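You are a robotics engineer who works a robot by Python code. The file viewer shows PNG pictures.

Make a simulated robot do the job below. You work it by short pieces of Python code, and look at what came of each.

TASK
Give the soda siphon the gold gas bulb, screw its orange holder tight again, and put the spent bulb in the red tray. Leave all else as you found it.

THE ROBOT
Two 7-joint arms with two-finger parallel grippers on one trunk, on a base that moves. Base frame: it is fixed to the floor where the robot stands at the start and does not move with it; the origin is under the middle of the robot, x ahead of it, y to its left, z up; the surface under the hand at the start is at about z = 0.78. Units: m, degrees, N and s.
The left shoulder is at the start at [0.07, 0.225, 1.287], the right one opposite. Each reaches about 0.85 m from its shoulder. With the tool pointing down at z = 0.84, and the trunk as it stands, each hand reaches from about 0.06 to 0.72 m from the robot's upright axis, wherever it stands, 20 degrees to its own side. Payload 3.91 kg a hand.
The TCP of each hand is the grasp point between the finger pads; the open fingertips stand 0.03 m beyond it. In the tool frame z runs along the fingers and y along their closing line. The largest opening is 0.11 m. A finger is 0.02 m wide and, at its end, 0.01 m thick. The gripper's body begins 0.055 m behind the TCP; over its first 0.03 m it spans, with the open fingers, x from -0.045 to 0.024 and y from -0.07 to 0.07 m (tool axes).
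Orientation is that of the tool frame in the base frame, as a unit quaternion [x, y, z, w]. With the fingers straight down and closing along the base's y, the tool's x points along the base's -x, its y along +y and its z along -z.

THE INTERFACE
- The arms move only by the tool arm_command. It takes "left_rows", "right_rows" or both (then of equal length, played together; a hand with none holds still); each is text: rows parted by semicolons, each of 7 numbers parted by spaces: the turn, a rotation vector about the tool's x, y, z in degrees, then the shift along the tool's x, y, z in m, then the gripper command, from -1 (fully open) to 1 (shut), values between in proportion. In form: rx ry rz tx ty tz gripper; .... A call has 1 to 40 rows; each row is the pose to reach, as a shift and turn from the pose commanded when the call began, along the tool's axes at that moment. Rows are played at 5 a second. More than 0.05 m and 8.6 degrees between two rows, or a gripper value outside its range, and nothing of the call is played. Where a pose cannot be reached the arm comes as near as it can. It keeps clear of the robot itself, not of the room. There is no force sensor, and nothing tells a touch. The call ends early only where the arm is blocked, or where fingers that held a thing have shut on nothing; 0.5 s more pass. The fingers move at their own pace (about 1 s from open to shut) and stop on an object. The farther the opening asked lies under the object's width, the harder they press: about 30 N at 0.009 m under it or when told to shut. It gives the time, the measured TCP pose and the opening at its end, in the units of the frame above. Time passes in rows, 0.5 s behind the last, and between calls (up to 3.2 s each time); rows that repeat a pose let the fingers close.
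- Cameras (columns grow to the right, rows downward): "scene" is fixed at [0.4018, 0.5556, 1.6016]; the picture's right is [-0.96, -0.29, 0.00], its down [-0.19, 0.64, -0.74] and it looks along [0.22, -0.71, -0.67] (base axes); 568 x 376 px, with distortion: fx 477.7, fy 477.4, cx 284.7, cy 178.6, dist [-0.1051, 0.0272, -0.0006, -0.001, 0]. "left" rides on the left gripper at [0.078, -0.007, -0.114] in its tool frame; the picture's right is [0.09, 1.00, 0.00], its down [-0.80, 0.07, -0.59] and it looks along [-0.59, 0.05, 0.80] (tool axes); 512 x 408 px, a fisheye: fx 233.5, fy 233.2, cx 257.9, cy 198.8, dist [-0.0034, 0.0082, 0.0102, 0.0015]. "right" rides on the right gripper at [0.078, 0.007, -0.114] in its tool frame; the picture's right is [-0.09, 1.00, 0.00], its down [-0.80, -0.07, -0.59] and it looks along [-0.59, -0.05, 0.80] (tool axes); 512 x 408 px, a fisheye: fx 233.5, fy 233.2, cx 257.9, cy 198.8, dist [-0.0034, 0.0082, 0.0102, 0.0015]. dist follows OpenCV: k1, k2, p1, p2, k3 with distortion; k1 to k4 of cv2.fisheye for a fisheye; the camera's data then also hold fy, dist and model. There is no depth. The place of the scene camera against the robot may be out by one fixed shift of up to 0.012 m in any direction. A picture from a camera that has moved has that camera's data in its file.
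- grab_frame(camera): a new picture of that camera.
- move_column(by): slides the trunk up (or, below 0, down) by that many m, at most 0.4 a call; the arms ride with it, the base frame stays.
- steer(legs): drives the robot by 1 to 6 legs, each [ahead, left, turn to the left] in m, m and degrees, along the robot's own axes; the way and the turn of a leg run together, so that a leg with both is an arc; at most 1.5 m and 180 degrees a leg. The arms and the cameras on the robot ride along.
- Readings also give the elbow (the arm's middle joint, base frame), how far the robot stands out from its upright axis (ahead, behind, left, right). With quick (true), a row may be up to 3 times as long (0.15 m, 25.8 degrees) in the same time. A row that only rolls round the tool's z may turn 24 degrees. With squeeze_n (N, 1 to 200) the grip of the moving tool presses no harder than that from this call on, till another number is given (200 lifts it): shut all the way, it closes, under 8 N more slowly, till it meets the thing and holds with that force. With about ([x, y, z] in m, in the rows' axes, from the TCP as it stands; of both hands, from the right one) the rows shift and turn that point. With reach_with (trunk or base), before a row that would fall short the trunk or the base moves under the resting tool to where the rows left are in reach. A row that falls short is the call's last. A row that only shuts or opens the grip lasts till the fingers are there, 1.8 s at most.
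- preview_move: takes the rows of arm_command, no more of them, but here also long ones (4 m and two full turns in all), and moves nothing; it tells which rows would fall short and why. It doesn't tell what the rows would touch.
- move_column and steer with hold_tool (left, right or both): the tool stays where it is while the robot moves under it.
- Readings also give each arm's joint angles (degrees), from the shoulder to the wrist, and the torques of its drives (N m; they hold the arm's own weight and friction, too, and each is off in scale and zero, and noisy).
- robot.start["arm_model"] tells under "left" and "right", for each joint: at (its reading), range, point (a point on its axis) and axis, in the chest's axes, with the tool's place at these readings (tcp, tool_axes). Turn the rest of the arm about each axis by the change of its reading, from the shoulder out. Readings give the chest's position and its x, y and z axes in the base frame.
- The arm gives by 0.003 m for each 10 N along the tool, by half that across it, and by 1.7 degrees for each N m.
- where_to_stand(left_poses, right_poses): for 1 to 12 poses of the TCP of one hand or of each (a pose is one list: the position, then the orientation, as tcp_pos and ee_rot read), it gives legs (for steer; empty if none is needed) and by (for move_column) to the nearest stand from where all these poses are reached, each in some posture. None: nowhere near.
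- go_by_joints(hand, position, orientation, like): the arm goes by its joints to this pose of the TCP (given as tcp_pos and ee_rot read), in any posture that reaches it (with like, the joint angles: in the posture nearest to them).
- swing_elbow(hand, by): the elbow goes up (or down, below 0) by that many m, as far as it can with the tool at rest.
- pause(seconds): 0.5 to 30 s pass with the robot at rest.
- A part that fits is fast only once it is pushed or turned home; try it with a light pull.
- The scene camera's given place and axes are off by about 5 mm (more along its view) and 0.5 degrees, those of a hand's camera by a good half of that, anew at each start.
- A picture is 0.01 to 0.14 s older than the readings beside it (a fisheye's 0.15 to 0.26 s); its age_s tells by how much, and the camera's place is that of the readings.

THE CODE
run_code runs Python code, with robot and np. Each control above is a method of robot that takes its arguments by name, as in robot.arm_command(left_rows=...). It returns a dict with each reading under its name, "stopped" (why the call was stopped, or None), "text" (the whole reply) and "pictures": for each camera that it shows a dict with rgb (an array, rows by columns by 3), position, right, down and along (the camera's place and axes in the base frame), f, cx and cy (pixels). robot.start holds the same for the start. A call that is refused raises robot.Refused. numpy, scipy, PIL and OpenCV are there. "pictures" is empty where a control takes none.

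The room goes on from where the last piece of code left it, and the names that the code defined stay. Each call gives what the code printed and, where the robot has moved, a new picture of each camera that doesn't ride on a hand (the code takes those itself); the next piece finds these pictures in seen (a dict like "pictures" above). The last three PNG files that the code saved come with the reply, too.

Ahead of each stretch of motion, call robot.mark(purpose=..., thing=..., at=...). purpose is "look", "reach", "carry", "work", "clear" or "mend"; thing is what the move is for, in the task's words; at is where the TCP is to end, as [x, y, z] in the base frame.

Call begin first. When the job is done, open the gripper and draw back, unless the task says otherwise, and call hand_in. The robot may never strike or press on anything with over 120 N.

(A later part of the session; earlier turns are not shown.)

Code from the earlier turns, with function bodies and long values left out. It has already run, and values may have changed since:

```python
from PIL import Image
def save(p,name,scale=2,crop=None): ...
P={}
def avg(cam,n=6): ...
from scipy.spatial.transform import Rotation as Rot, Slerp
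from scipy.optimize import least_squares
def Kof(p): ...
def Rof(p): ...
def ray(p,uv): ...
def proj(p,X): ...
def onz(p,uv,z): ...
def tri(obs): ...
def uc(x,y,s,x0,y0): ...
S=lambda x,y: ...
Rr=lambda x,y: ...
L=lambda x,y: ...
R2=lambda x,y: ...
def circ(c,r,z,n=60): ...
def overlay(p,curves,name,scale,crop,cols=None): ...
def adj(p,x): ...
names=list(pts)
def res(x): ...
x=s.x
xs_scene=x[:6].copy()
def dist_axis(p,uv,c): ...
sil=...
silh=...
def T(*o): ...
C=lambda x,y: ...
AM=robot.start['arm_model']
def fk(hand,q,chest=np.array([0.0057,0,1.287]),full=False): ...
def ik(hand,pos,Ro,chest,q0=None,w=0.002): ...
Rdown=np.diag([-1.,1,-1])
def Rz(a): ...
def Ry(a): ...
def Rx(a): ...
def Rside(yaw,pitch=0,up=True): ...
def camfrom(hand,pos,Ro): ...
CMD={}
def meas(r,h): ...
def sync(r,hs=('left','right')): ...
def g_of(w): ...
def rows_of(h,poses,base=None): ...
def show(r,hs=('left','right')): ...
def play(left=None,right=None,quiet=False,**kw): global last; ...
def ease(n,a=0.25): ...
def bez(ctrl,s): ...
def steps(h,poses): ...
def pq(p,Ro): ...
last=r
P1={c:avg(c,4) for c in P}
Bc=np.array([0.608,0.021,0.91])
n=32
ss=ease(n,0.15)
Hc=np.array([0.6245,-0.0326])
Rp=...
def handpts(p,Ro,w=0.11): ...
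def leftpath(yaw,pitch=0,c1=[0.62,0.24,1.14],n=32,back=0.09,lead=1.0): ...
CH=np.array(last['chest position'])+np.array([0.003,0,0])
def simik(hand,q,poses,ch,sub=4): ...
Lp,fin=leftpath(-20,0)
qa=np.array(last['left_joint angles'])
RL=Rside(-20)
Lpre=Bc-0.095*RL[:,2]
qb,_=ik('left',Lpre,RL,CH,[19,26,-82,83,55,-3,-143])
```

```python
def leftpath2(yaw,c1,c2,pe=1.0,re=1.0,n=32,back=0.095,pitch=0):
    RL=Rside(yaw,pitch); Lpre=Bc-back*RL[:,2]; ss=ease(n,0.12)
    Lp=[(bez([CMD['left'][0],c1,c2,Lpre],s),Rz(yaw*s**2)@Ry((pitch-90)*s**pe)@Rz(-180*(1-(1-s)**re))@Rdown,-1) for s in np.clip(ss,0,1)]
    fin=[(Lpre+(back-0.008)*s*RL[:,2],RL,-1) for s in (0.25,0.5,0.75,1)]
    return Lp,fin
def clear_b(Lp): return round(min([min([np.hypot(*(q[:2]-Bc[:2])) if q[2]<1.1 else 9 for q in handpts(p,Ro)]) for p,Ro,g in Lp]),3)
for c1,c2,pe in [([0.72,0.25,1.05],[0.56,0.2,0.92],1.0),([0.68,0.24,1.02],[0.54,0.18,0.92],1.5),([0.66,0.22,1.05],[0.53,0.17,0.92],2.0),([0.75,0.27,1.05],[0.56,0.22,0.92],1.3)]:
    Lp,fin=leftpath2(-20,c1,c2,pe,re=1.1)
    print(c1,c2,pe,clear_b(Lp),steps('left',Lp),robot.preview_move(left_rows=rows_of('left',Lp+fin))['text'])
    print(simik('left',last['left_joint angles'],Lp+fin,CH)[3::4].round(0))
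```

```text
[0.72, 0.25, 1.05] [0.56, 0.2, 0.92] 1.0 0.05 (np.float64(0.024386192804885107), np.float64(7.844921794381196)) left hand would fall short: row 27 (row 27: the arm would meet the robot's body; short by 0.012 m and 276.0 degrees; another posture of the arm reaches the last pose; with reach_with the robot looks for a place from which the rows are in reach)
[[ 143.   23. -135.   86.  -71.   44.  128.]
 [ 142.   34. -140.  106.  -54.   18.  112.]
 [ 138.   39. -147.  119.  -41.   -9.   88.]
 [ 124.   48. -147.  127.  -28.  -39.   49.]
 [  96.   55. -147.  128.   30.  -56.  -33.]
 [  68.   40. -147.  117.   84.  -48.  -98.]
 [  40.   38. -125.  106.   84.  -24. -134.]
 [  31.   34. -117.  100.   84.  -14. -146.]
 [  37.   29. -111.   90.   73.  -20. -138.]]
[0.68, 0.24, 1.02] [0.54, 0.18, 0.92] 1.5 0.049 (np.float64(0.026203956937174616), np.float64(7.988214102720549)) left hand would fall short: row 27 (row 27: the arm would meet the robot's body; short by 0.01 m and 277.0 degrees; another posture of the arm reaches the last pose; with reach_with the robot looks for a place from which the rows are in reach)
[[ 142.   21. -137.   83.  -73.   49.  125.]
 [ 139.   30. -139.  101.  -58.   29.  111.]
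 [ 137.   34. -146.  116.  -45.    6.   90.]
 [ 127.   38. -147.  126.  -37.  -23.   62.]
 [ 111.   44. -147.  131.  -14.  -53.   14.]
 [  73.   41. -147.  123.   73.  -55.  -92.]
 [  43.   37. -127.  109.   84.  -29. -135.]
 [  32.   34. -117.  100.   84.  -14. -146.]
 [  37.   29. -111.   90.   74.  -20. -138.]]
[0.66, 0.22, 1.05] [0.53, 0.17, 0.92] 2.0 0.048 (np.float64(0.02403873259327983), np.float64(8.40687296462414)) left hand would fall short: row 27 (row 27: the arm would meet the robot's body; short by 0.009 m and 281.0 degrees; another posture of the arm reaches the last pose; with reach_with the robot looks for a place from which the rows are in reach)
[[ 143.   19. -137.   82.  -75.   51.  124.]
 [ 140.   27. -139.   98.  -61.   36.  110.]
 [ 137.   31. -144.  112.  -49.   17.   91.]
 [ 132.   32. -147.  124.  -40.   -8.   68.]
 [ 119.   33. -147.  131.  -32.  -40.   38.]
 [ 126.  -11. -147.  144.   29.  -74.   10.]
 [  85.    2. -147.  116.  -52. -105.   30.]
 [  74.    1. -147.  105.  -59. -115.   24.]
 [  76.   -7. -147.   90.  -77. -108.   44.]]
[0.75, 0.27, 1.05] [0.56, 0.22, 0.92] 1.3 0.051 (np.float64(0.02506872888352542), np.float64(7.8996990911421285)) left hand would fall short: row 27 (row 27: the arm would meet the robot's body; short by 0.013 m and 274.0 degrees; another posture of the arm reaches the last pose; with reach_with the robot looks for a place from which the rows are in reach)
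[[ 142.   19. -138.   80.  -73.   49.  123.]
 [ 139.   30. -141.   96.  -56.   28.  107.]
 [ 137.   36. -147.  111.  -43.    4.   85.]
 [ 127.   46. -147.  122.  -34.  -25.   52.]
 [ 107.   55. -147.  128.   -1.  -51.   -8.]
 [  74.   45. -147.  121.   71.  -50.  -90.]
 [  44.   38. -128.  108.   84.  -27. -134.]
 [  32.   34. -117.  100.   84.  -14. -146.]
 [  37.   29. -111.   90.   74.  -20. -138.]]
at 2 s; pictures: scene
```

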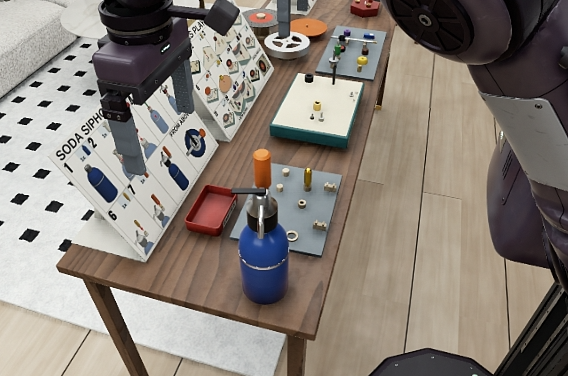

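```python
def resample(fun,n,a=0.12,wr=0.25):
    sd=np.linspace(0,1,201); ps=[fun(s) for s in sd]
    d=[np.hypot(np.linalg.norm(x[0]-y[0]),wr*Rot.from_matrix(x[1].T@y[1]).magnitude()) for x,y in zip(ps[:-1],ps[1:])]
    cum=np.concatenate([[0],np.cumsum(d)]); cum/=cum[-1]
    return [fun(float(np.interp(e,cum,sd))) for e in ease(n,a)]
def leftpath3(yaw,y0,c1,c2,ye=1.0,pe=1.0,n=34,back=0.095):
    RL=Rside(yaw); Lpre=Bc-back*RL[:,2]
    f=lambda s:(bez([CMD['left'][0],c1,c2,Lpre],s),Rz(y0+(yaw-y0)*s**ye)@Ry(-90*s**pe)@Rz(-y0+(-180+y0)*s)@Rdown,-1)
    fin=[(Lpre+(back-0.008)*s*RL[:,2],RL,-1) for s in (0.25,0.5,0.75,1)]
    return resample(f,n),fin
for yaw,y0,ye in [(-20,-60,1),(-20,-90,1),(-20,-80,2),(-20,-100,2),(-30,-90,2),(-45,-90,2)]:
    Lp,fin=leftpath3(yaw,y0,[0.66,0.2,1.08],[0.54,0.16,0.93],ye)
    print(yaw,y0,ye,clear_b(Lp),steps('left',Lp),robot.preview_move(left_rows=rows_of('left',Lp+fin))['text'])
    print(simik('left',last['left_joint angles'],Lp+fin,CH)[1::6].round(0))
```

```text
-20 -60 1 0.055 (np.float64(0.020358162658020977), np.float64(8.292963143914067)) left hand would fall short: row 29 (row 29: the arm would meet the robot's body; short by 0.008 m and 263.0 degrees; another posture of the arm reaches the last pose; with reach_with the robot looks for a place from which the rows are in reach)
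[[ 144.   15. -137.   75.  -81.   57.  129.]
 [ 141.   41. -134.  104.  -55.   32.  114.]
 [ 136.   58. -146.  123.  -30.    2.   70.]
 [ 107.   69. -147.  130.    6.  -24.   -3.]
 [  69.   48. -146.  120.   68.  -30.  -81.]
 [  36.   35. -122.  101.   84.  -17. -141.]
 [  37.   29. -111.   90.   74.  -20. -138.]]
-20 -90 1 0.058 (np.float64(0.02127383094031924), np.float64(8.765140710556116)) left hand would fall short: row 29 (row 29: the arm would meet the robot's body; short by 0.008 m and 259.0 degrees; another posture of the arm reaches the last pose; with reach_with the robot looks for a place from which the rows are in reach)
[[ 144.   15. -138.   74.  -81.   58.  128.]
 [ 138.   41. -134.   99.  -55.   39.  110.]
 [ 132.   60. -145.  118.  -28.   14.   65.]
 [ 106.   71. -147.  127.    5.  -10.   -3.]
 [  70.   50. -146.  119.   63.  -23.  -77.]
 [  36.   35. -123.  101.   84.  -17. -141.]
 [  37.   29. -111.   90.   74.  -20. -138.]]
-20 -80 2 0.061 (np.float64(0.019029197830984914), np.float64(9.007335222079128)) left hand would fall short: row 28 (row 28: the arm would meet the robot's body; short by 0.008 m and 249.0 degrees; another posture of the arm reaches the last pose; with reach_with the robot looks for a place from which the rows are in reach)
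[[ 144.   15. -138.   74.  -81.   58.  128.]
 [ 140.   38. -135.   97.  -56.   43.  105.]
 [ 134.   55. -145.  113.  -30.   25.   60.]
 [ 112.   70. -147.  122.   -2.    4.   -4.]
 [  74.   55. -146.  119.   53.  -14.  -73.]
 [  38.   35. -124.  101.   84.  -17. -140.]
 [  38.   29. -112.   90.   74.  -20. -138.]]
-20 -100 2 0.062 (np.float64(0.01908515452116828), np.float64(9.518594915390933)) left hand would fall short: row 27, 28, 29, 30, 31, 32, 33, 34, 35, 36, 37, 38 (row 27: the arm would meet the robot's body; short by 0.007 m and 217.0 degrees; another posture of the arm reaches the last pose; with reach_with the robot looks for a place from which the rows are in reach)
[[ 144.   14. -139.   74.  -81.   59.  127.]
 [ 138.   34. -137.   92.  -57.   50.   99.]
 [ 130.   51. -144.  106.  -30.   37.   56.]
 [ 111.   66. -147.  116.   -3.   17.   -3.]
 [  76.   57. -146.  117.   48.   -7.  -70.]
 [  38.   34. -125.  101.   84.  -17. -139.]
 [  38.   29. -112.   90.   74.  -20. -138.]]
-30 -90 2 0.066 (np.float64(0.019022276273939803), np.float64(9.33588331171356)) left hand would fall short: row 27 (row 27: the arm would meet the robot's body; short by 0.007 m and 219.0 degrees; another posture of the arm reaches the last pose; with reach_with the robot looks for a place from which the rows are in reach)
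[[ 144.   14. -138.   74.  -81.   58.  127.]
 [ 139.   36. -136.   94.  -57.   46.  102.]
 [ 132.   53. -145.  109.  -30.   33.   57.]
 [ 113.   67. -147.  117.   -5.   16.   -3.]
 [  80.   60. -147.  116.   42.   -1.  -68.]
 [  51.   38. -138.  102.   83.  -14. -129.]
 [  52.   29. -129.   91.   74.  -20. -126.]]
-45 -90 2 0.072 (np.float64(0.019039124050253063), np.float64(9.469620162030076)) left hand would fall short: row 25, 26, 27, 28, 29, 30, 31, 32, 33, 34, 35, 36, 37, 38 (row 25: joint 5, 7 at its end (1 is at the shoulder); short by 0.005 m and 132.0 degrees; another posture of the arm reaches the last pose; with reach_with the robot looks for a place from which the rows are in reach)
[[ 144.   15. -138.   74.  -81.   58.  127.]
 [ 139.   36. -136.   94.  -57.   47.  101.]
 [ 132.   52. -145.  107.  -30.   35.   56.]
 [ 114.   65. -147.  113.   -6.   23.   -4.]
 [  85.   61. -147.  111.   34.   13.  -63.]
 [  60.   45. -141.  100.   70.    1. -116.]
 [  59.   34. -134.   90.   65.   -6. -115.]]
at 2 s; pictures: scene
```

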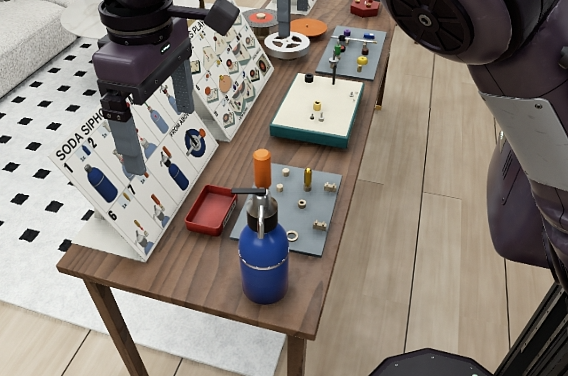

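```python
def rows_of(h,poses,base=None):
    p0,R0=base or CMD[h]; out=[]; prev=np.zeros(3)
    for p,Ro,g in poses:
        rv=Rot.from_matrix(R0.T@Ro).as_rotvec(degrees=True); t=R0.T@(np.array(p)-p0)
        a=np.linalg.norm(rv); u=rv/a if a>1e-6 else (prev/np.linalg.norm(prev) if np.linalg.norm(prev)>1e-6 else np.array([0,0,1.]))
        rv=min([u*(a+360*k) for k in (-2,-1,0,1)],key=lambda v:np.linalg.norm(v-prev)); prev=rv
        out.append(' '.join(f'{v:.3f}' for v in rv)+' '+' '.join(f'{v:.5f}' for v in t)+f' {g:.3f}')
    return '; '.join(out)
for yaw,y0,ye in [(-20,-40,1),(-20,-60,1),(-20,-80,1),(-15,-70,1)]:
    Lp,fin=leftpath3(yaw,y0,[0.64,0.21,1.08],[0.50,0.15,0.93],ye,n=35,back=0.10)
    print(yaw,y0,ye,clear_b(Lp),steps('left',Lp),robot.preview_move(left_rows=rows_of('left',Lp+fin))['text'])
```

```text
-20 -40 1 0.067 (np.float64(0.019505985138318138), np.float64(7.85634100899135)) every row is in reach
-20 -60 1 0.068 (np.float64(0.02005522448768213), np.float64(8.133467024010939)) every row is in reach
-20 -80 1 0.071 (np.float64(0.020652916784531936), np.float64(8.429349911890224)) every row is in reach
-15 -70 1 0.067 (np.float64(0.020509692978501932), np.float64(8.193518829558387)) every row is in reach
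at 2 s; pictures: scene
```

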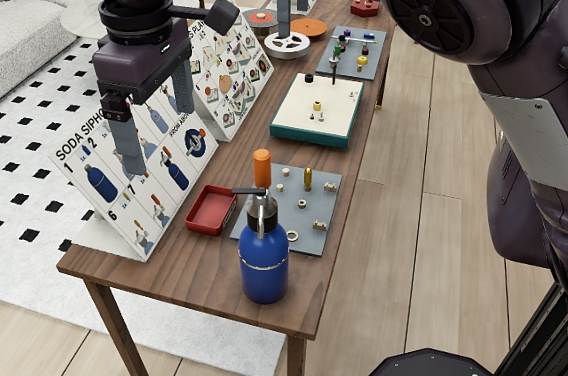

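```python
n=35
Lp,fin=leftpath3(-17,-65,[0.64,0.22,1.08],[0.49,0.15,0.93],1,n=n,back=0.10)
RL=Rside(-17)
sp=np.array([[0.589,0.079,1.005],[0.592,0.07,1.03],[0.66,0.036,1.06]])
dsp=min(np.linalg.norm(handpts(p,Ro)[:,None]-sp[None],axis=2).min() for p,Ro,g in Lp)
Rp=[(bez([CMD['right'][0],[0.63,-0.2,1.23],[0.6245,-0.0326,1.20],[*Hc,1.135]],s),Rz(15*s)@Rdown,-1+s*(g_of(0.055)+1)) for s in ease(n,0.4)]
dh=min(np.linalg.norm(handpts(*a[:2])[:,None]-handpts(*b[:2])[None],axis=2).min() for a,b in zip(Lp,Rp))
pv=robot.preview_move(left_rows=rows_of('left',Lp),right_rows=rows_of('right',Rp))['text']
print(clear_b(Lp),dsp,dh,pv)
assert dsp>0.025 and dh>0.05 and 'every row' in pv
robot.mark(purpose="reach",thing="soda siphon and its orange holder",at=list(map(float,Lp[-1][0])))
r=play(Lp,Rp)
P2={c:avg(c,4) for c in P}
save(P2['right'],'a.png',2.5); save(P2['left'],'b.png',2.5)
```

```text
0.072 0.020527630302355607 0.15623205259208472 every row is in reach
Traceback (most recent call last):
  File "code16", line 11, in <module>
    assert dsp>0.025 and dh>0.05 and 'every row' in pv
           ^^^^^^^^^^^^^^^^^^^^^^^^^^^^^^^^^^^^^^^^^^^
AssertionError
at 2 s; pictures: scene
```

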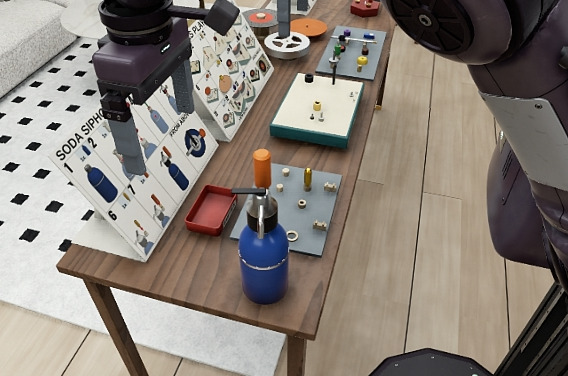

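```python
Lp,fin=leftpath3(-17,-65,[0.61,0.26,1.06],[0.47,0.17,0.92],1,n=n,back=0.10)
dsp=min(np.linalg.norm(handpts(p,Ro)[:,None]-sp[None],axis=2).min() for p,Ro,g in Lp)
dh=min(np.linalg.norm(handpts(*a[:2])[:,None]-handpts(*b[:2])[None],axis=2).min() for a,b in zip(Lp,Rp))
pv=robot.preview_move(left_rows=rows_of('left',Lp),right_rows=rows_of('right',Rp))['text']
print(clear_b(Lp),dsp,dh,pv,steps('left',Lp))
assert dsp>0.035 and dh>0.05 and 'every row' in pv
robot.mark(purpose="reach",thing="soda siphon and its orange holder",at=list(map(float,Lp[-1][0])))
r=play(Lp,Rp)
P2={c:avg(c,4) for c in P}
save(P2['right'],'a.png',2.5); save(P2['left'],'b.png',2.5)
```

```text
0.088 0.041745405715532806 0.16988214265966314 every row is in reach (np.float64(0.022326951890126203), np.float64(8.155571987249047))
t 10.2 stopped None
left [0.5088 0.0512 0.9119] err mm [-3.6  1.   1.9] rot err [ 0.02  0.16 -0.25] open 0.1101
   q [12.8, 36.2, -94.1, 103.1, 73.1, -3.7, -154.5] tau [5.28, 1.04, 2.57, 8.57, 1.09, 0.96, 0.04] elbow [0.2458, 0.3847, 1.0414]
right [ 0.6227 -0.033   1.1354] err mm [-1.8 -0.4  0.4] rot err [ 0.18  0.37 -0.05] open 0.0559
   q [128.3, 9.6, -121.7, 89.1, -66.3, 38.2, 151.9] tau [14.56, 1.32, 6.08, -8.58, 0.05, 0.06, -0.02] elbow [0.4324, -0.2572, 1.4616]
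at 10 s; pictures: scene, a.png, b.png
```

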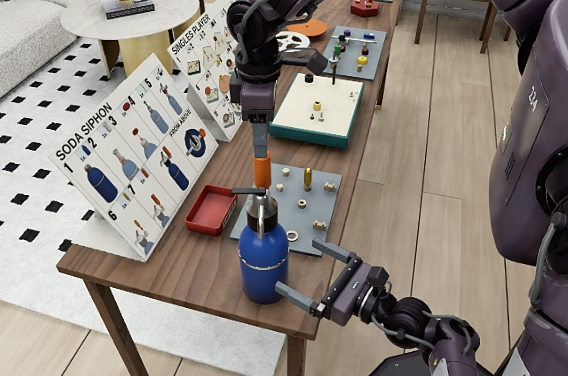

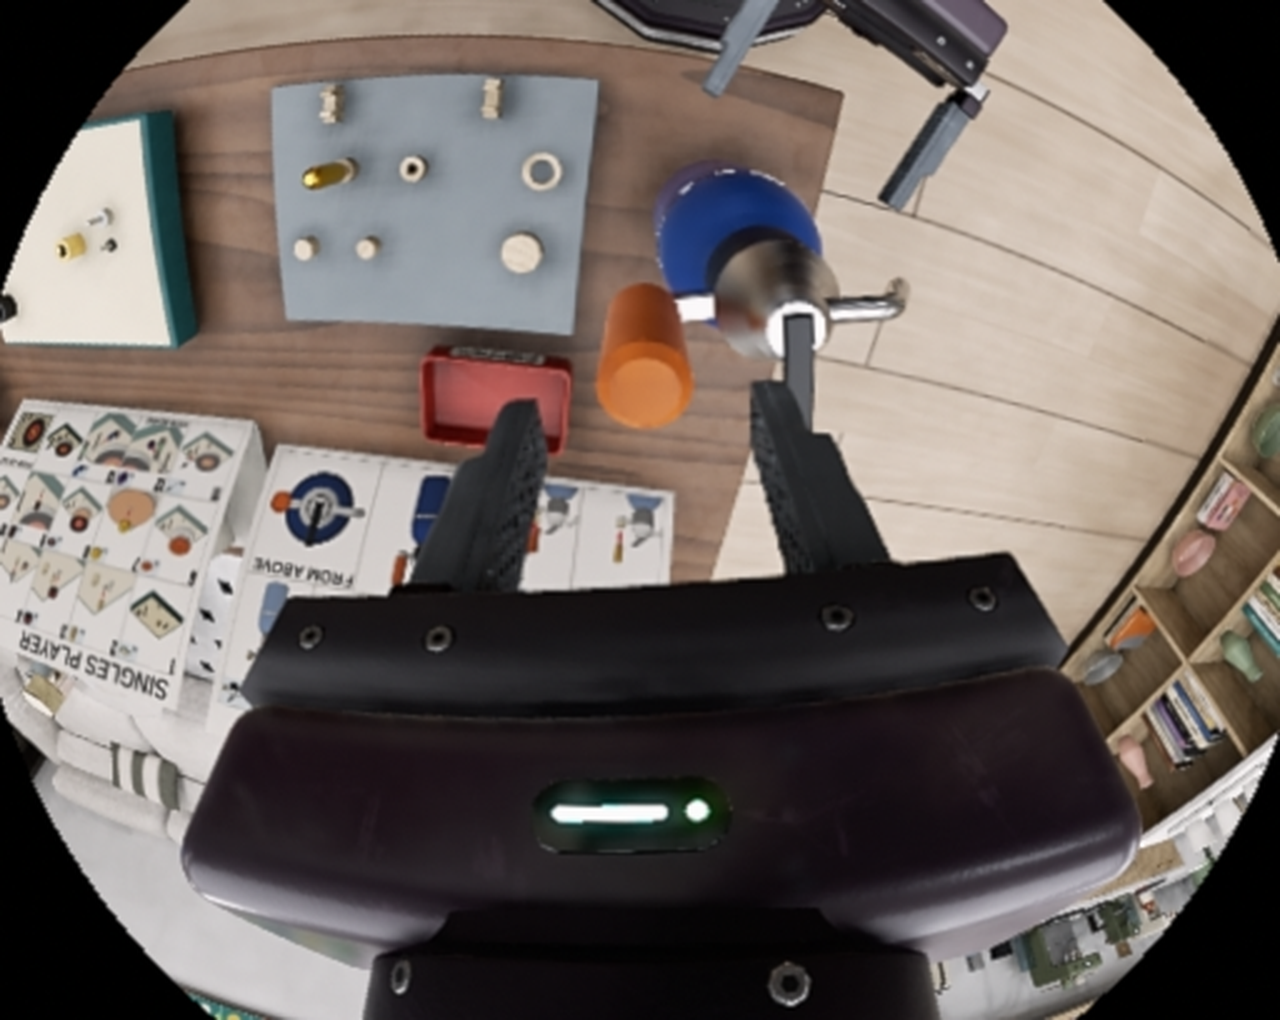

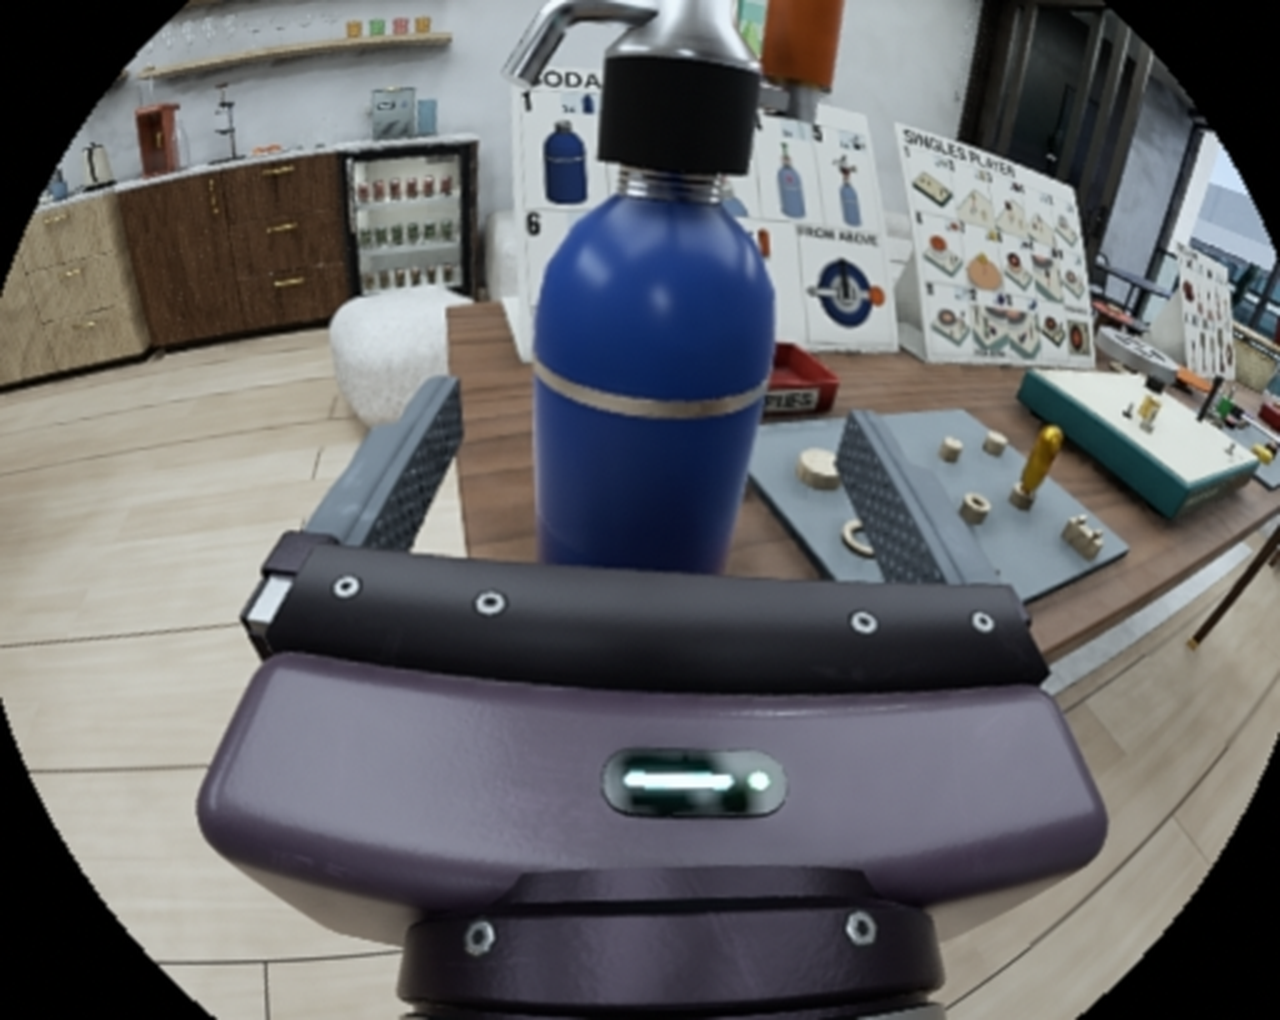

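```python
r2=last
for h in ('left','right'):
    for Pi,rr in ((P,robot.start),(P2,r2)):
        t,Ro=meas(rr,h); print(h,(Ro.T@(Pi[h]['position']-t)).round(4),(Ro.T@Pi[h]['along']).round(4),(Ro.T@Pi[h]['right']).round(4))
W={k:x[18+3*j:21+3*j] for j,k in enumerate(names)}
W['c4']=np.array([0.7375,-0.348,0.785]); W['c3']=np.array([0.725,-0.076,0.785]); W['bigpeg']=np.array([0.657,-0.1235,0.799])
keys=['c1','c2','c3','c4','ringstand','peg1','peg2','bigring','bigpeg','holdertop']
def sheet(views,keys,W,name,half=10,sc=7):
    im=Image.new('RGB',(len(keys)*half*2*sc,len(views)*half*2*sc)); org={}
    for i,(vn,p) in enumerate(views.items()):
        for j,k in enumerate(keys):
            uv=proj(p,W[k])[0]; x0,y0=int(round(uv[0]))-half,int(round(uv[1]))-half
            t=overlay(p,[W[k][None]],None,sc,(x0,y0,x0+2*half,y0+2*half),[(255,0,0)])
            im.paste(t,(j*half*2*sc,i*half*2*sc)); org[vn,k]=(x0-j*half*2,y0-i*half*2)
    im.save(name); return org
V={'R0':P['right'],'R1':P1['right'],'R2':P2['right'],'L0':P['left'],'L1':P1['left'],'L2':P2['left'],'S':adj(P1['scene'],xs_scene)}
org=sheet(V,keys,W,'a.png')
cur=[circ(Bc,0.0475,z) for z in (0.897,0.925)]+[circ(Bc,0.0275,z) for z in (0.975,1.012)]+[circ(Hc,0.015,z) for z in (1.01,1.081)]+[circ(Hc,0.011,1.085)]
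overlay(P2['left'],cur,'b.png',6,(190,0,350,180));overlay(P2['right'],cur,'c.png',9,(230,55,370,180));
```

```text
left [ 0.0784 -0.0064 -0.1136] [-0.592   0.051   0.8043] [ 8.550e-02  9.964e-01 -3.000e-04]
left [ 0.0775 -0.0084 -0.1128] [-0.5931  0.053   0.8034] [ 8.810e-02  9.961e-01 -8.000e-04]
right [ 0.0752  0.0065 -0.1139] [-0.5918 -0.0543  0.8043] [-0.0898  0.9959  0.0012]
right [ 0.0772  0.0058 -0.1147] [-0.5928 -0.0529  0.8035] [-8.900e-02  9.961e-01 -2.000e-04]
at 10 s; pictures: a.png, b.png, c.png
```

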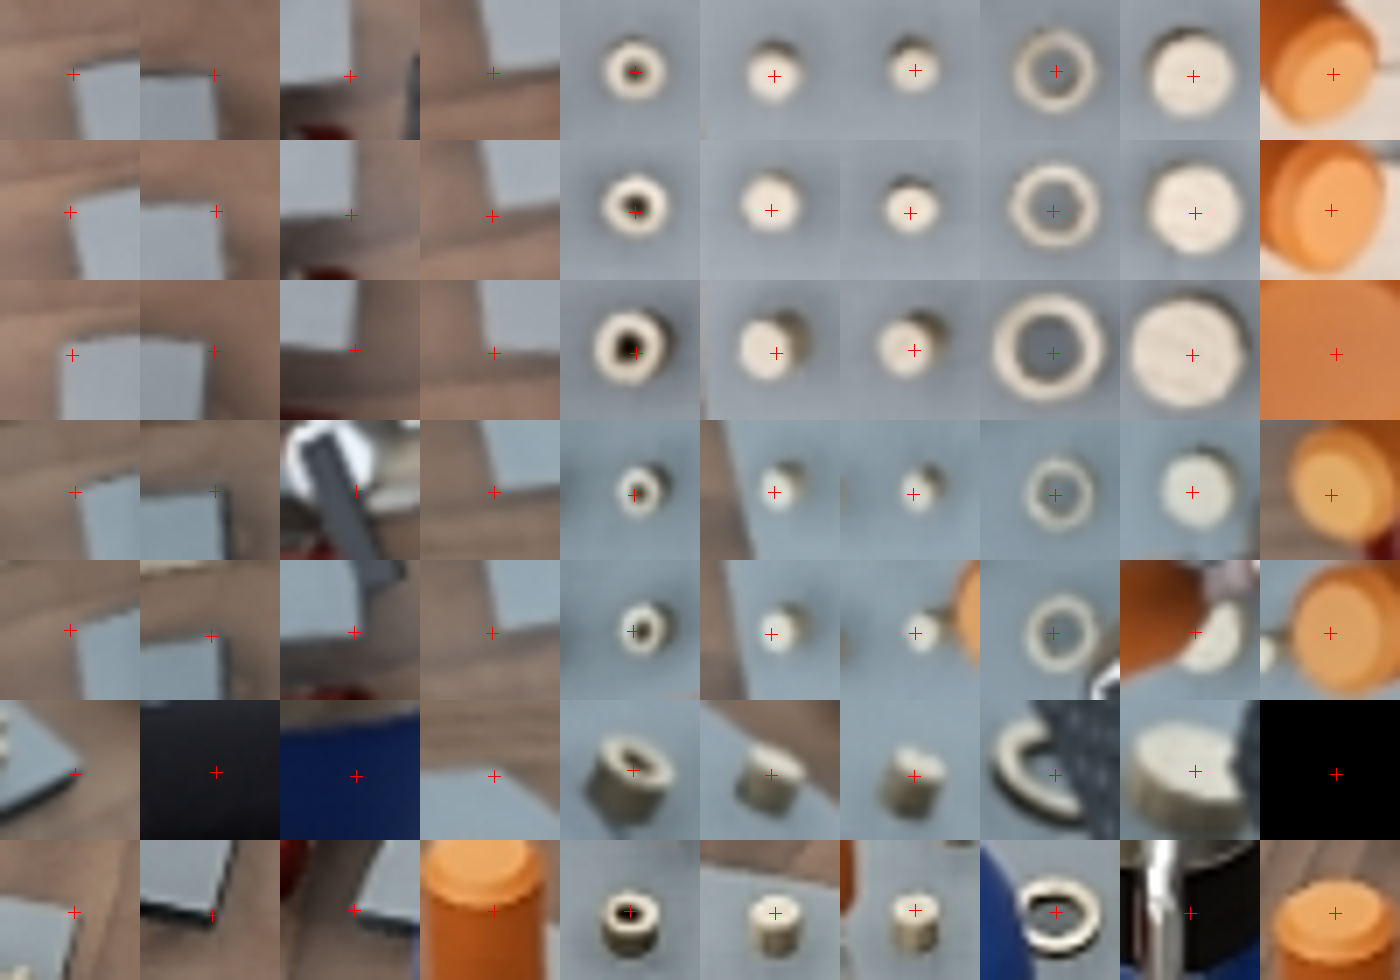

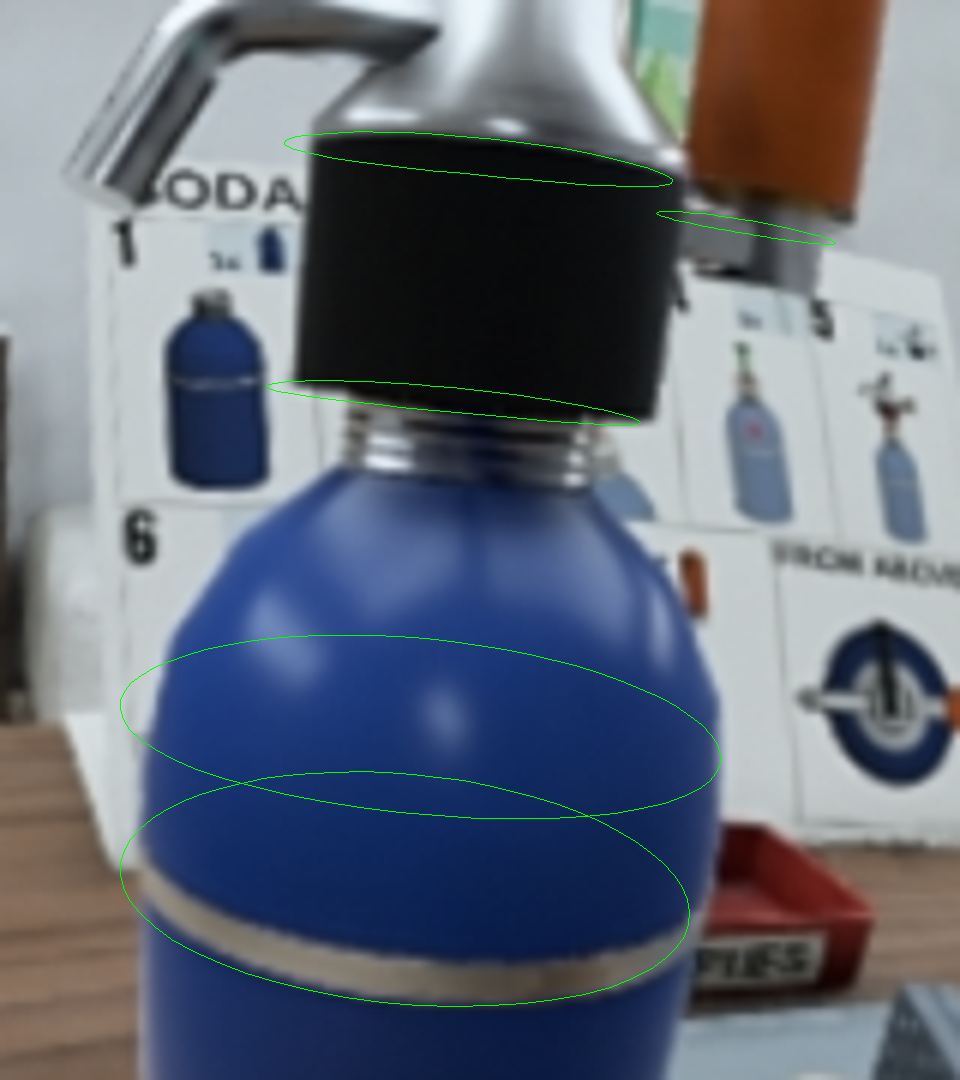

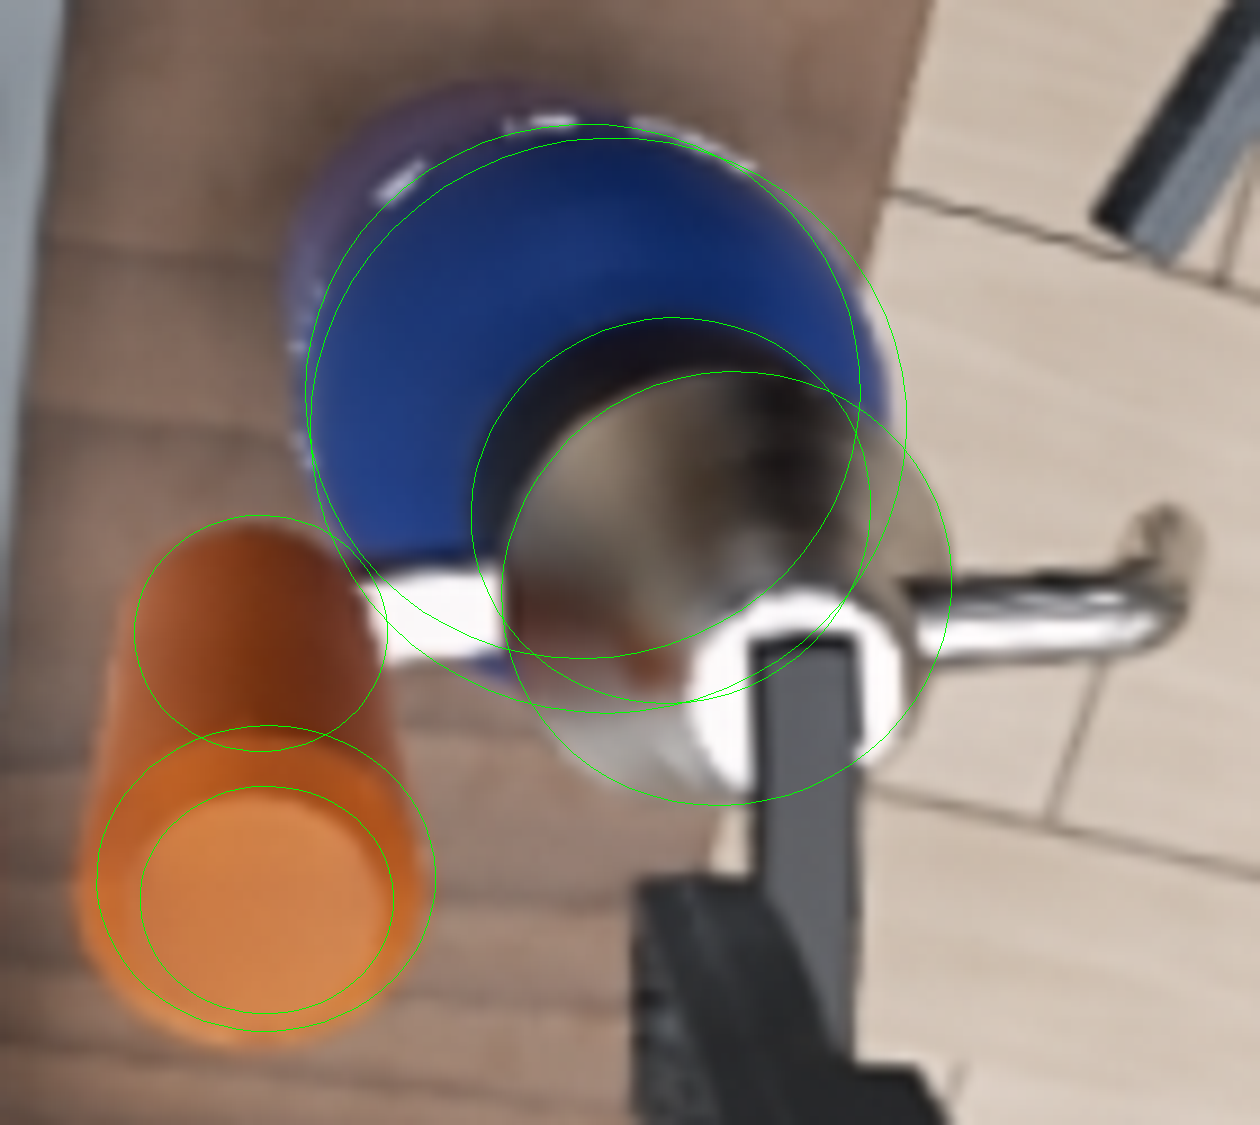

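```python
MNT={}
for h,sg in (('left',-1),('right',1)):
    al=np.array([-0.5925,-0.0528*sg,0.8038]); rt=np.array([-0.0885*sg,0.9961,0]); al/=np.linalg.norm(al); rt-=al*(rt@al); rt/=np.linalg.norm(rt)
    MNT[h]=dict(P[h]); MNT[h].update(position=np.array([0.078,0.007*sg,-0.114]),along=al,right=rt,down=np.cross(al,rt))
DM={'left':np.zeros(6),'right':np.zeros(6)}
def cam(h,pos=np.zeros(3),Ro=np.eye(3),rgb=None,dm=None):
    m=adj(MNT[h],DM[h] if dm is None else dm); m['position']=pos+Ro@m['position']
    for k in ('right','down','along'): m[k]=Ro@m[k]
    if rgb is not None: m['rgb']=rgb
    return m
def fing(w): return [np.array([[0.01,s*w/2,-0.02],[0.01,s*w/2,0],[0.01,s*w/2,0.03],[-0.01,s*w/2,0.03],[-0.01,s*w/2,0],[-0.01,s*w/2,-0.02]]) for s in (-1,1)]
ims=[]
for h,p,w in (('right',P['right'],0.11),('right',P2['right'],0.0559),('left',P2['left'],0.11)):
    for f in fing(w):
        c=cam(h,rgb=p['rgb']); u=proj(c,f[2])[0].round().astype(int); cr=(u[0]-25,u[1]-12,u[0]+25,u[1]+48); print(h,w,cr,proj(c,f[2:4]).round(1).tolist())
        ims.append(overlay(c,[f],None,9,cr))
im=Image.new('RGB',(450*3,540*2))
for i,t in enumerate(ims): im.paste(t,(450*(i//2),540*(i%2)))
im.save('a.png')
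```

```text
right 0.11 (np.int64(155), np.int64(149), np.int64(205), np.int64(209)) [[180.0, 161.4], [186.7, 184.6]]
right 0.11 (np.int64(310), np.int64(137), np.int64(360), np.int64(197)) [[335.5, 149.0], [333.4, 173.6]]
right 0.0559 (np.int64(191), np.int64(145), np.int64(241), np.int64(205)) [[216.3, 157.3], [221.1, 181.5]]
right 0.0559 (np.int64(272), np.int64(139), np.int64(322), np.int64(199)) [[297.5, 150.8], [297.5, 175.8]]
left 0.11 (np.int64(155), np.int64(137), np.int64(205), np.int64(197)) [[180.3, 149.0], [182.4, 173.6]]
left 0.11 (np.int64(311), np.int64(149), np.int64(361), np.int64(209)) [[335.8, 161.4], [329.1, 184.6]]
at 10 s; pictures: a.png
```

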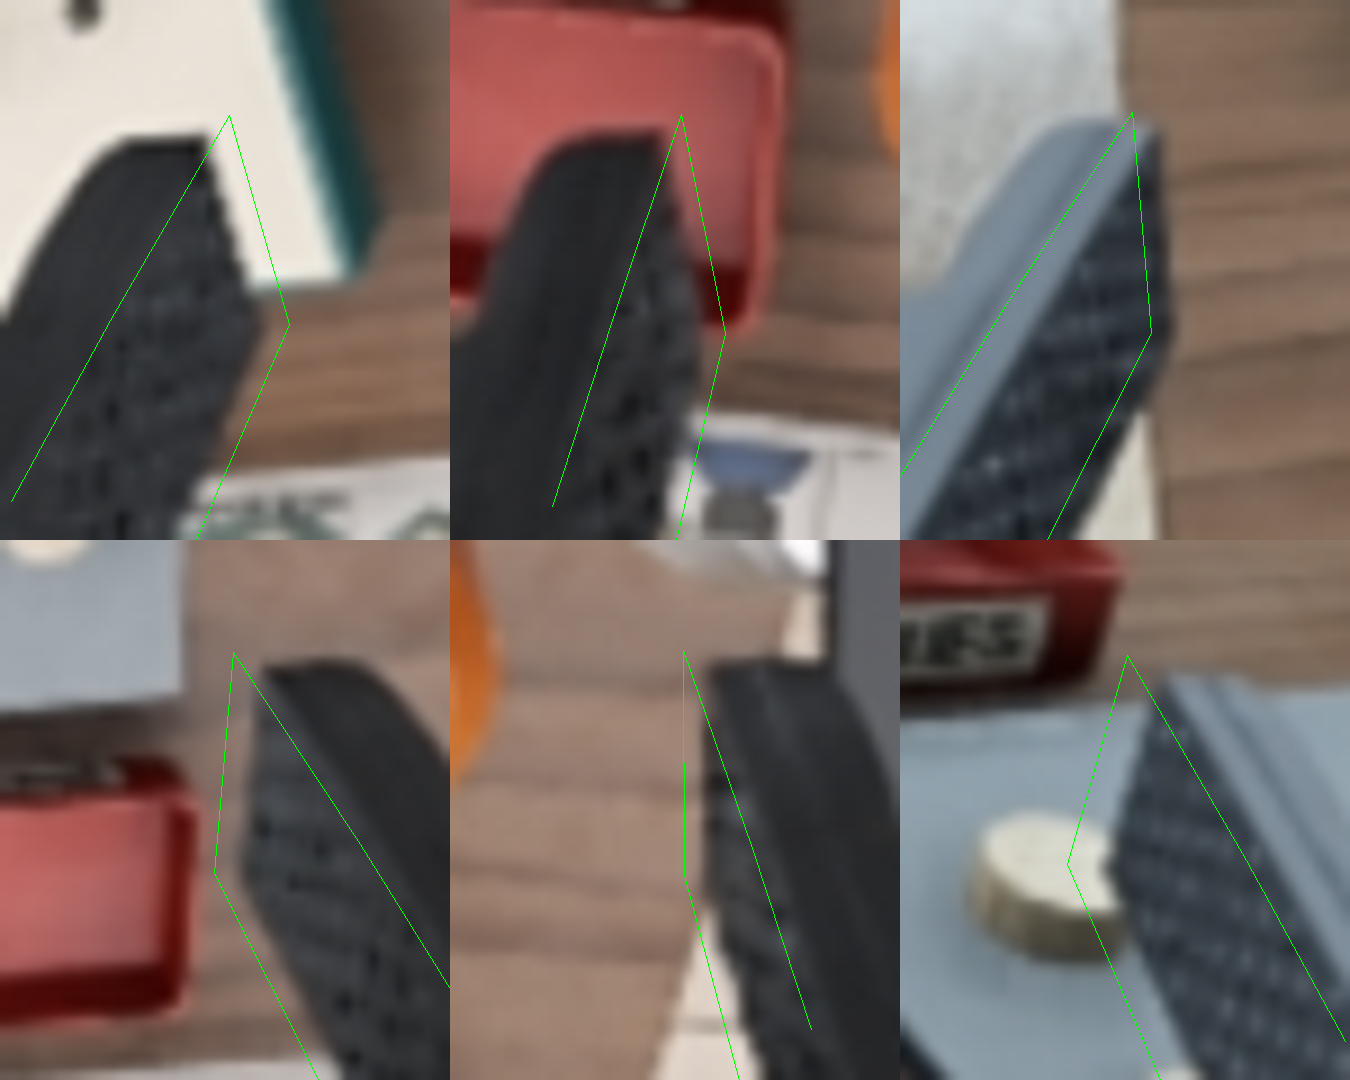

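```python
def pose_from_cam(h,p):
    Ro=Rot.from_matrix(Rof(p).T@Rof(MNT[h])).as_matrix(); return p['position']-Ro@MNT[h]['position'],Ro
def pose_avg(h,r,p):
    a,b=meas(r,h),pose_from_cam(h,p); return (a[0]+b[0])/2,Rot.from_matrix([a[1],b[1]]).mean().as_matrix()
r1={'left_tcp_pos':[0.6639,0.1807,1.2941],'left_ee_rot':[0.001,1,0,-0.002],'right_tcp_pos':[0.6336,-0.2589,1.2534],'right_ee_rot':[0.001,1,0,-0.002]}
VP={}
for i,(rr,Pi) in enumerate(((robot.start,P),(r1,P1),(r2,P2))):
    for h in ('left','right'): VP[h[0].upper()+str(i)]=(h,*pose_avg(h,rr,Pi[h]))
cl={'R0':[(73,70),(216,75),(353,77),(491,72),(635,71),(773,77),(913,71),(1055,72),(1194,76),(1322,80)],
'R1':[(70,203),(220,204),(355,211),(492,210),(636,206),(771,205),(911,210),(1055,207),(1196,210),(1338,211)],
'R2':[(62,343),(207,344),(352,350),(486,350),(628,347),(765,350),(905,349),(1048,348),(1186,353),None],
'L0':[(79,486),(222,490),None,(497,490),(638,492),(777,490),(918,492),(1060,494),(1197,491),(1332,495)],
'L1':[(77,624),(220,636),(361,633),(497,629),(641,630),(776,632),(922,632),(1060,633),None,(1338,634)],
'L2':[(79,768),None,None,(500,766),(636,762),(776,764),(917,765),None,(1197,763),None],
'S':[(75,908),(212,917),(357,911),None,(630,911),(775,912),(915,909),(1056,912),None,(1334,913)]}
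OBS=[(v,k,np.array(org[v,k])+np.array(c)/7-0.5) for v in cl for k,c in zip(keys,cl[v]) if c]
OBS.append(('R2','holdertop',uc(252,910,9,230,55)))
FO=[('right',0.11,-1,(155,149),(207,137),(265,325)),('right',0.11,1,(310,137),(259,127),(238,332)),('right',0.0559,-1,(191,145),(211,133),(253,335)),('right',0.0559,1,(272,139),(256,125),(254,340)),('left',0.11,-1,(155,137),(260,128),(274,335)),('left',0.11,1,(311,149),(263,136),(203,326))]
# silhouettes: (view, uv, which)
SIL=[('L2',uc(140,900,6,190,0),'b'),('L2',uc(143,1050,6,190,0),'b'),('L2',uc(672,1050,6,190,0),'b'),('L2',uc(715,820,6,190,0),'b'),
('L2',uc(304,260,6,190,0),'c'),('L2',uc(670,300,6,190,0),'c'),('L2',uc(697,60,6,190,0),'h'),('L2',uc(876,80,6,190,0),'h'),
('R2',uc(100,730,9,230,55),'h'),('R2',uc(402,730,9,230,55),'h')]+[({'scene':'S','right':'R0','left':'L0'}[c],uv,'h') for c,uv in silh]
vn=list(VP)
def unpack(x):
    d={'S':x[:6],'right':x[6:12],'left':x[12:18],'f':x[18:21],'b':x[21:26]}; o=26
    for v in vn: d[v]=x[o:o+6]; o+=6
    for k in keys: d[k]=x[o:o+3]; o+=3
    return d
def camv(d,v):
    if v=='S': return adj(P['scene'],d['S'])
    h,p,Ro=VP[v]; return cam(h,p+d[v][:3],Rot.from_rotvec(d[v][3:]).as_matrix()@Ro,dm=d[h])
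def res(x):
    d=unpack(x); cs={v:camv(d,v) for v in vn+['S']}; r=[]
    for v,k,uv in OBS: r+=list((proj(cs[v],d[k])[0]-uv)/0.3)
    for h,w,s,cr,a,b in FO:
        c=cam(h,dm=d[h]); f=d['f']
        for sx,u in ((1,a),(-1,b)): r+=list((proj(c,[sx*f[0],s*(w/2+f[1]),f[2]])[0]-uc(*u,9,*cr))/0.5)
    for v,uv,wh in SIL:
        c=d['holdertop'][:2] if wh=='h' else d['b'][:2]; rad=d['b'][{'b':2,'c':3,'h':4}[wh]]
        r.append((dist_axis(cs[v],uv,c)-rad)/0.0006)
    r+=list(d['S'][:3]/0.008)+list(d['S'][3:]/np.radians(0.5))
    for h in ('left','right'): r+=list(d[h][:3]/0.0025)+list(d[h][3:]/np.radians(0.3))
    for v in vn: r+=list(d[v][:3]/0.0007)+list(d[v][3:]/np.radians(0.1))
    r.append((d['f'][2]-0.03)/0.003)
    return np.array(r)
x0=np.concatenate([np.zeros(18),[0.01,0.0015,0.03],[0.608,0.021,0.0475,0.027,0.015],np.zeros(6*len(vn))]+[W[k] for k in keys])
s=least_squares(res,x0,x_scale=0.01); D=unpack(s.x); print(s.cost,len(s.fun)-len(x0))
for k,v in D.items(): print(k,v.round(4) if len(v)!=6 else ((v[:3]*1000).round(1),np.degrees(v[3:]).round(2)))
DM['left'],DM['right']=D['left'],D['right']
for h,v in (('left','L2'),('right','R2')): print(h,(VP[v][1]+D[v][:3]-CMD[h][0]).round(4),Rot.from_matrix(Rot.from_rotvec(D[v][3:]).as_matrix()@VP[v][2]@CMD[h][1].T).as_rotvec(degrees=True).round(2))
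```

```text
26.693107481381887 128
S (array([ 1.9,  2.3, -0.1]), array([ 0.43,  0.02, -0.2 ]))
right (array([ 0.5, -0.3,  2.5]), array([-0.09, -0.36, -0.06]))
left (array([ 1.8, -2.8, -1.2]), array([ 0.  , -0.16, -0.05]))
f [0.0093 0.0013 0.0299]
b [ 0.4028  0.0949 -0.     -0.      0.015 ]
L0 (array([-0. ,  0.5, -0.5]), array([0.01, 0.  , 0.01]))
R0 (array([-0.2,  0.4,  0.7]), array([-0.01,  0.01,  0.02]))
L1 (array([-0.2, -0.1,  0.1]), array([ 0.02, -0.  ,  0.01]))
R1 (array([-0.1, -0.3, -0.5]), array([-0.01, -0.03,  0.  ]))
L2 (array([ 0.1, -0.2, -0. ]), array([0.  , 0.02, 0.02]))
R2 (array([ 0.5, -0.2,  0.3]), array([ 0.04, -0.02, -0.02]))
c1 [ 0.5276 -0.3527  0.7885]
c2 [ 0.5164 -0.0837  0.7883]
c3 [ 0.7242 -0.075   0.7903]
c4 [ 0.7359 -0.3455  0.7903]
ringstand [ 0.5961 -0.2158  0.8019]
peg1 [ 0.6655 -0.3131  0.8034]
peg2 [ 0.6632 -0.2531  0.8032]
bigring [ 0.5921 -0.1157  0.7951]
bigpeg [ 0.6574 -0.1228  0.8013]
holdertop [ 0.6241 -0.0337  1.0866]
left [-0.0028  0.0012  0.0016] [ 0.05  0.19 -0.24]
right [-0.0007 -0.0011  0.001 ] [ 0.23  0.34 -0.08]
at 10 s; pictures: none, as the robot has not moved
```

```python
CS={v:camv(D,v) for v in vn+['S']}
for v in CS: CS[v]['rgb']=V[v]['rgb']
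sb=[(v,uv) for v,uv,w in SIL if w=='b']+[({'scene':'S','right':'R0','left':'L0'}[c],uv) for c,uv in sil]
s=least_squares(lambda q:[(dist_axis(CS[v],uv,q[:2])-q[2])*(2 if v=='L2' else 1) for v,uv in sb],[0.608,0.02,0.047]); print(s.x,s.fun.round(4))
Bc=np.array([*s.x[:2],0.91]); Hc=D['holdertop'][:2].copy(); print(np.linalg.norm(Bc[:2]-Hc))
cur=[circ(Bc,0.046,z) for z in (0.783,0.90,0.92)]+[circ(Bc,0.0265,z) for z in (0.975,1.012)]+[circ(Hc,0.015,z) for z in (1.014,1.083)]+[circ(Hc,0.011,1.0866)]
overlay(CS['L2'],cur,'b.png',6,(190,0,350,180));overlay(CS['R2'],cur,'c.png',9,(230,55,370,180));
```

```text
[0.60833129 0.02028193 0.04662868] [ 0.0011  0.0006  0.0014 -0.0004 -0.      0.0006  0.0005  0.0002 -0.0027
 -0.001  -0.0015 -0.0003 -0.0022  0.0006  0.0004]
0.05623084637925027
at 10 s; pictures: b.png, c.png
```

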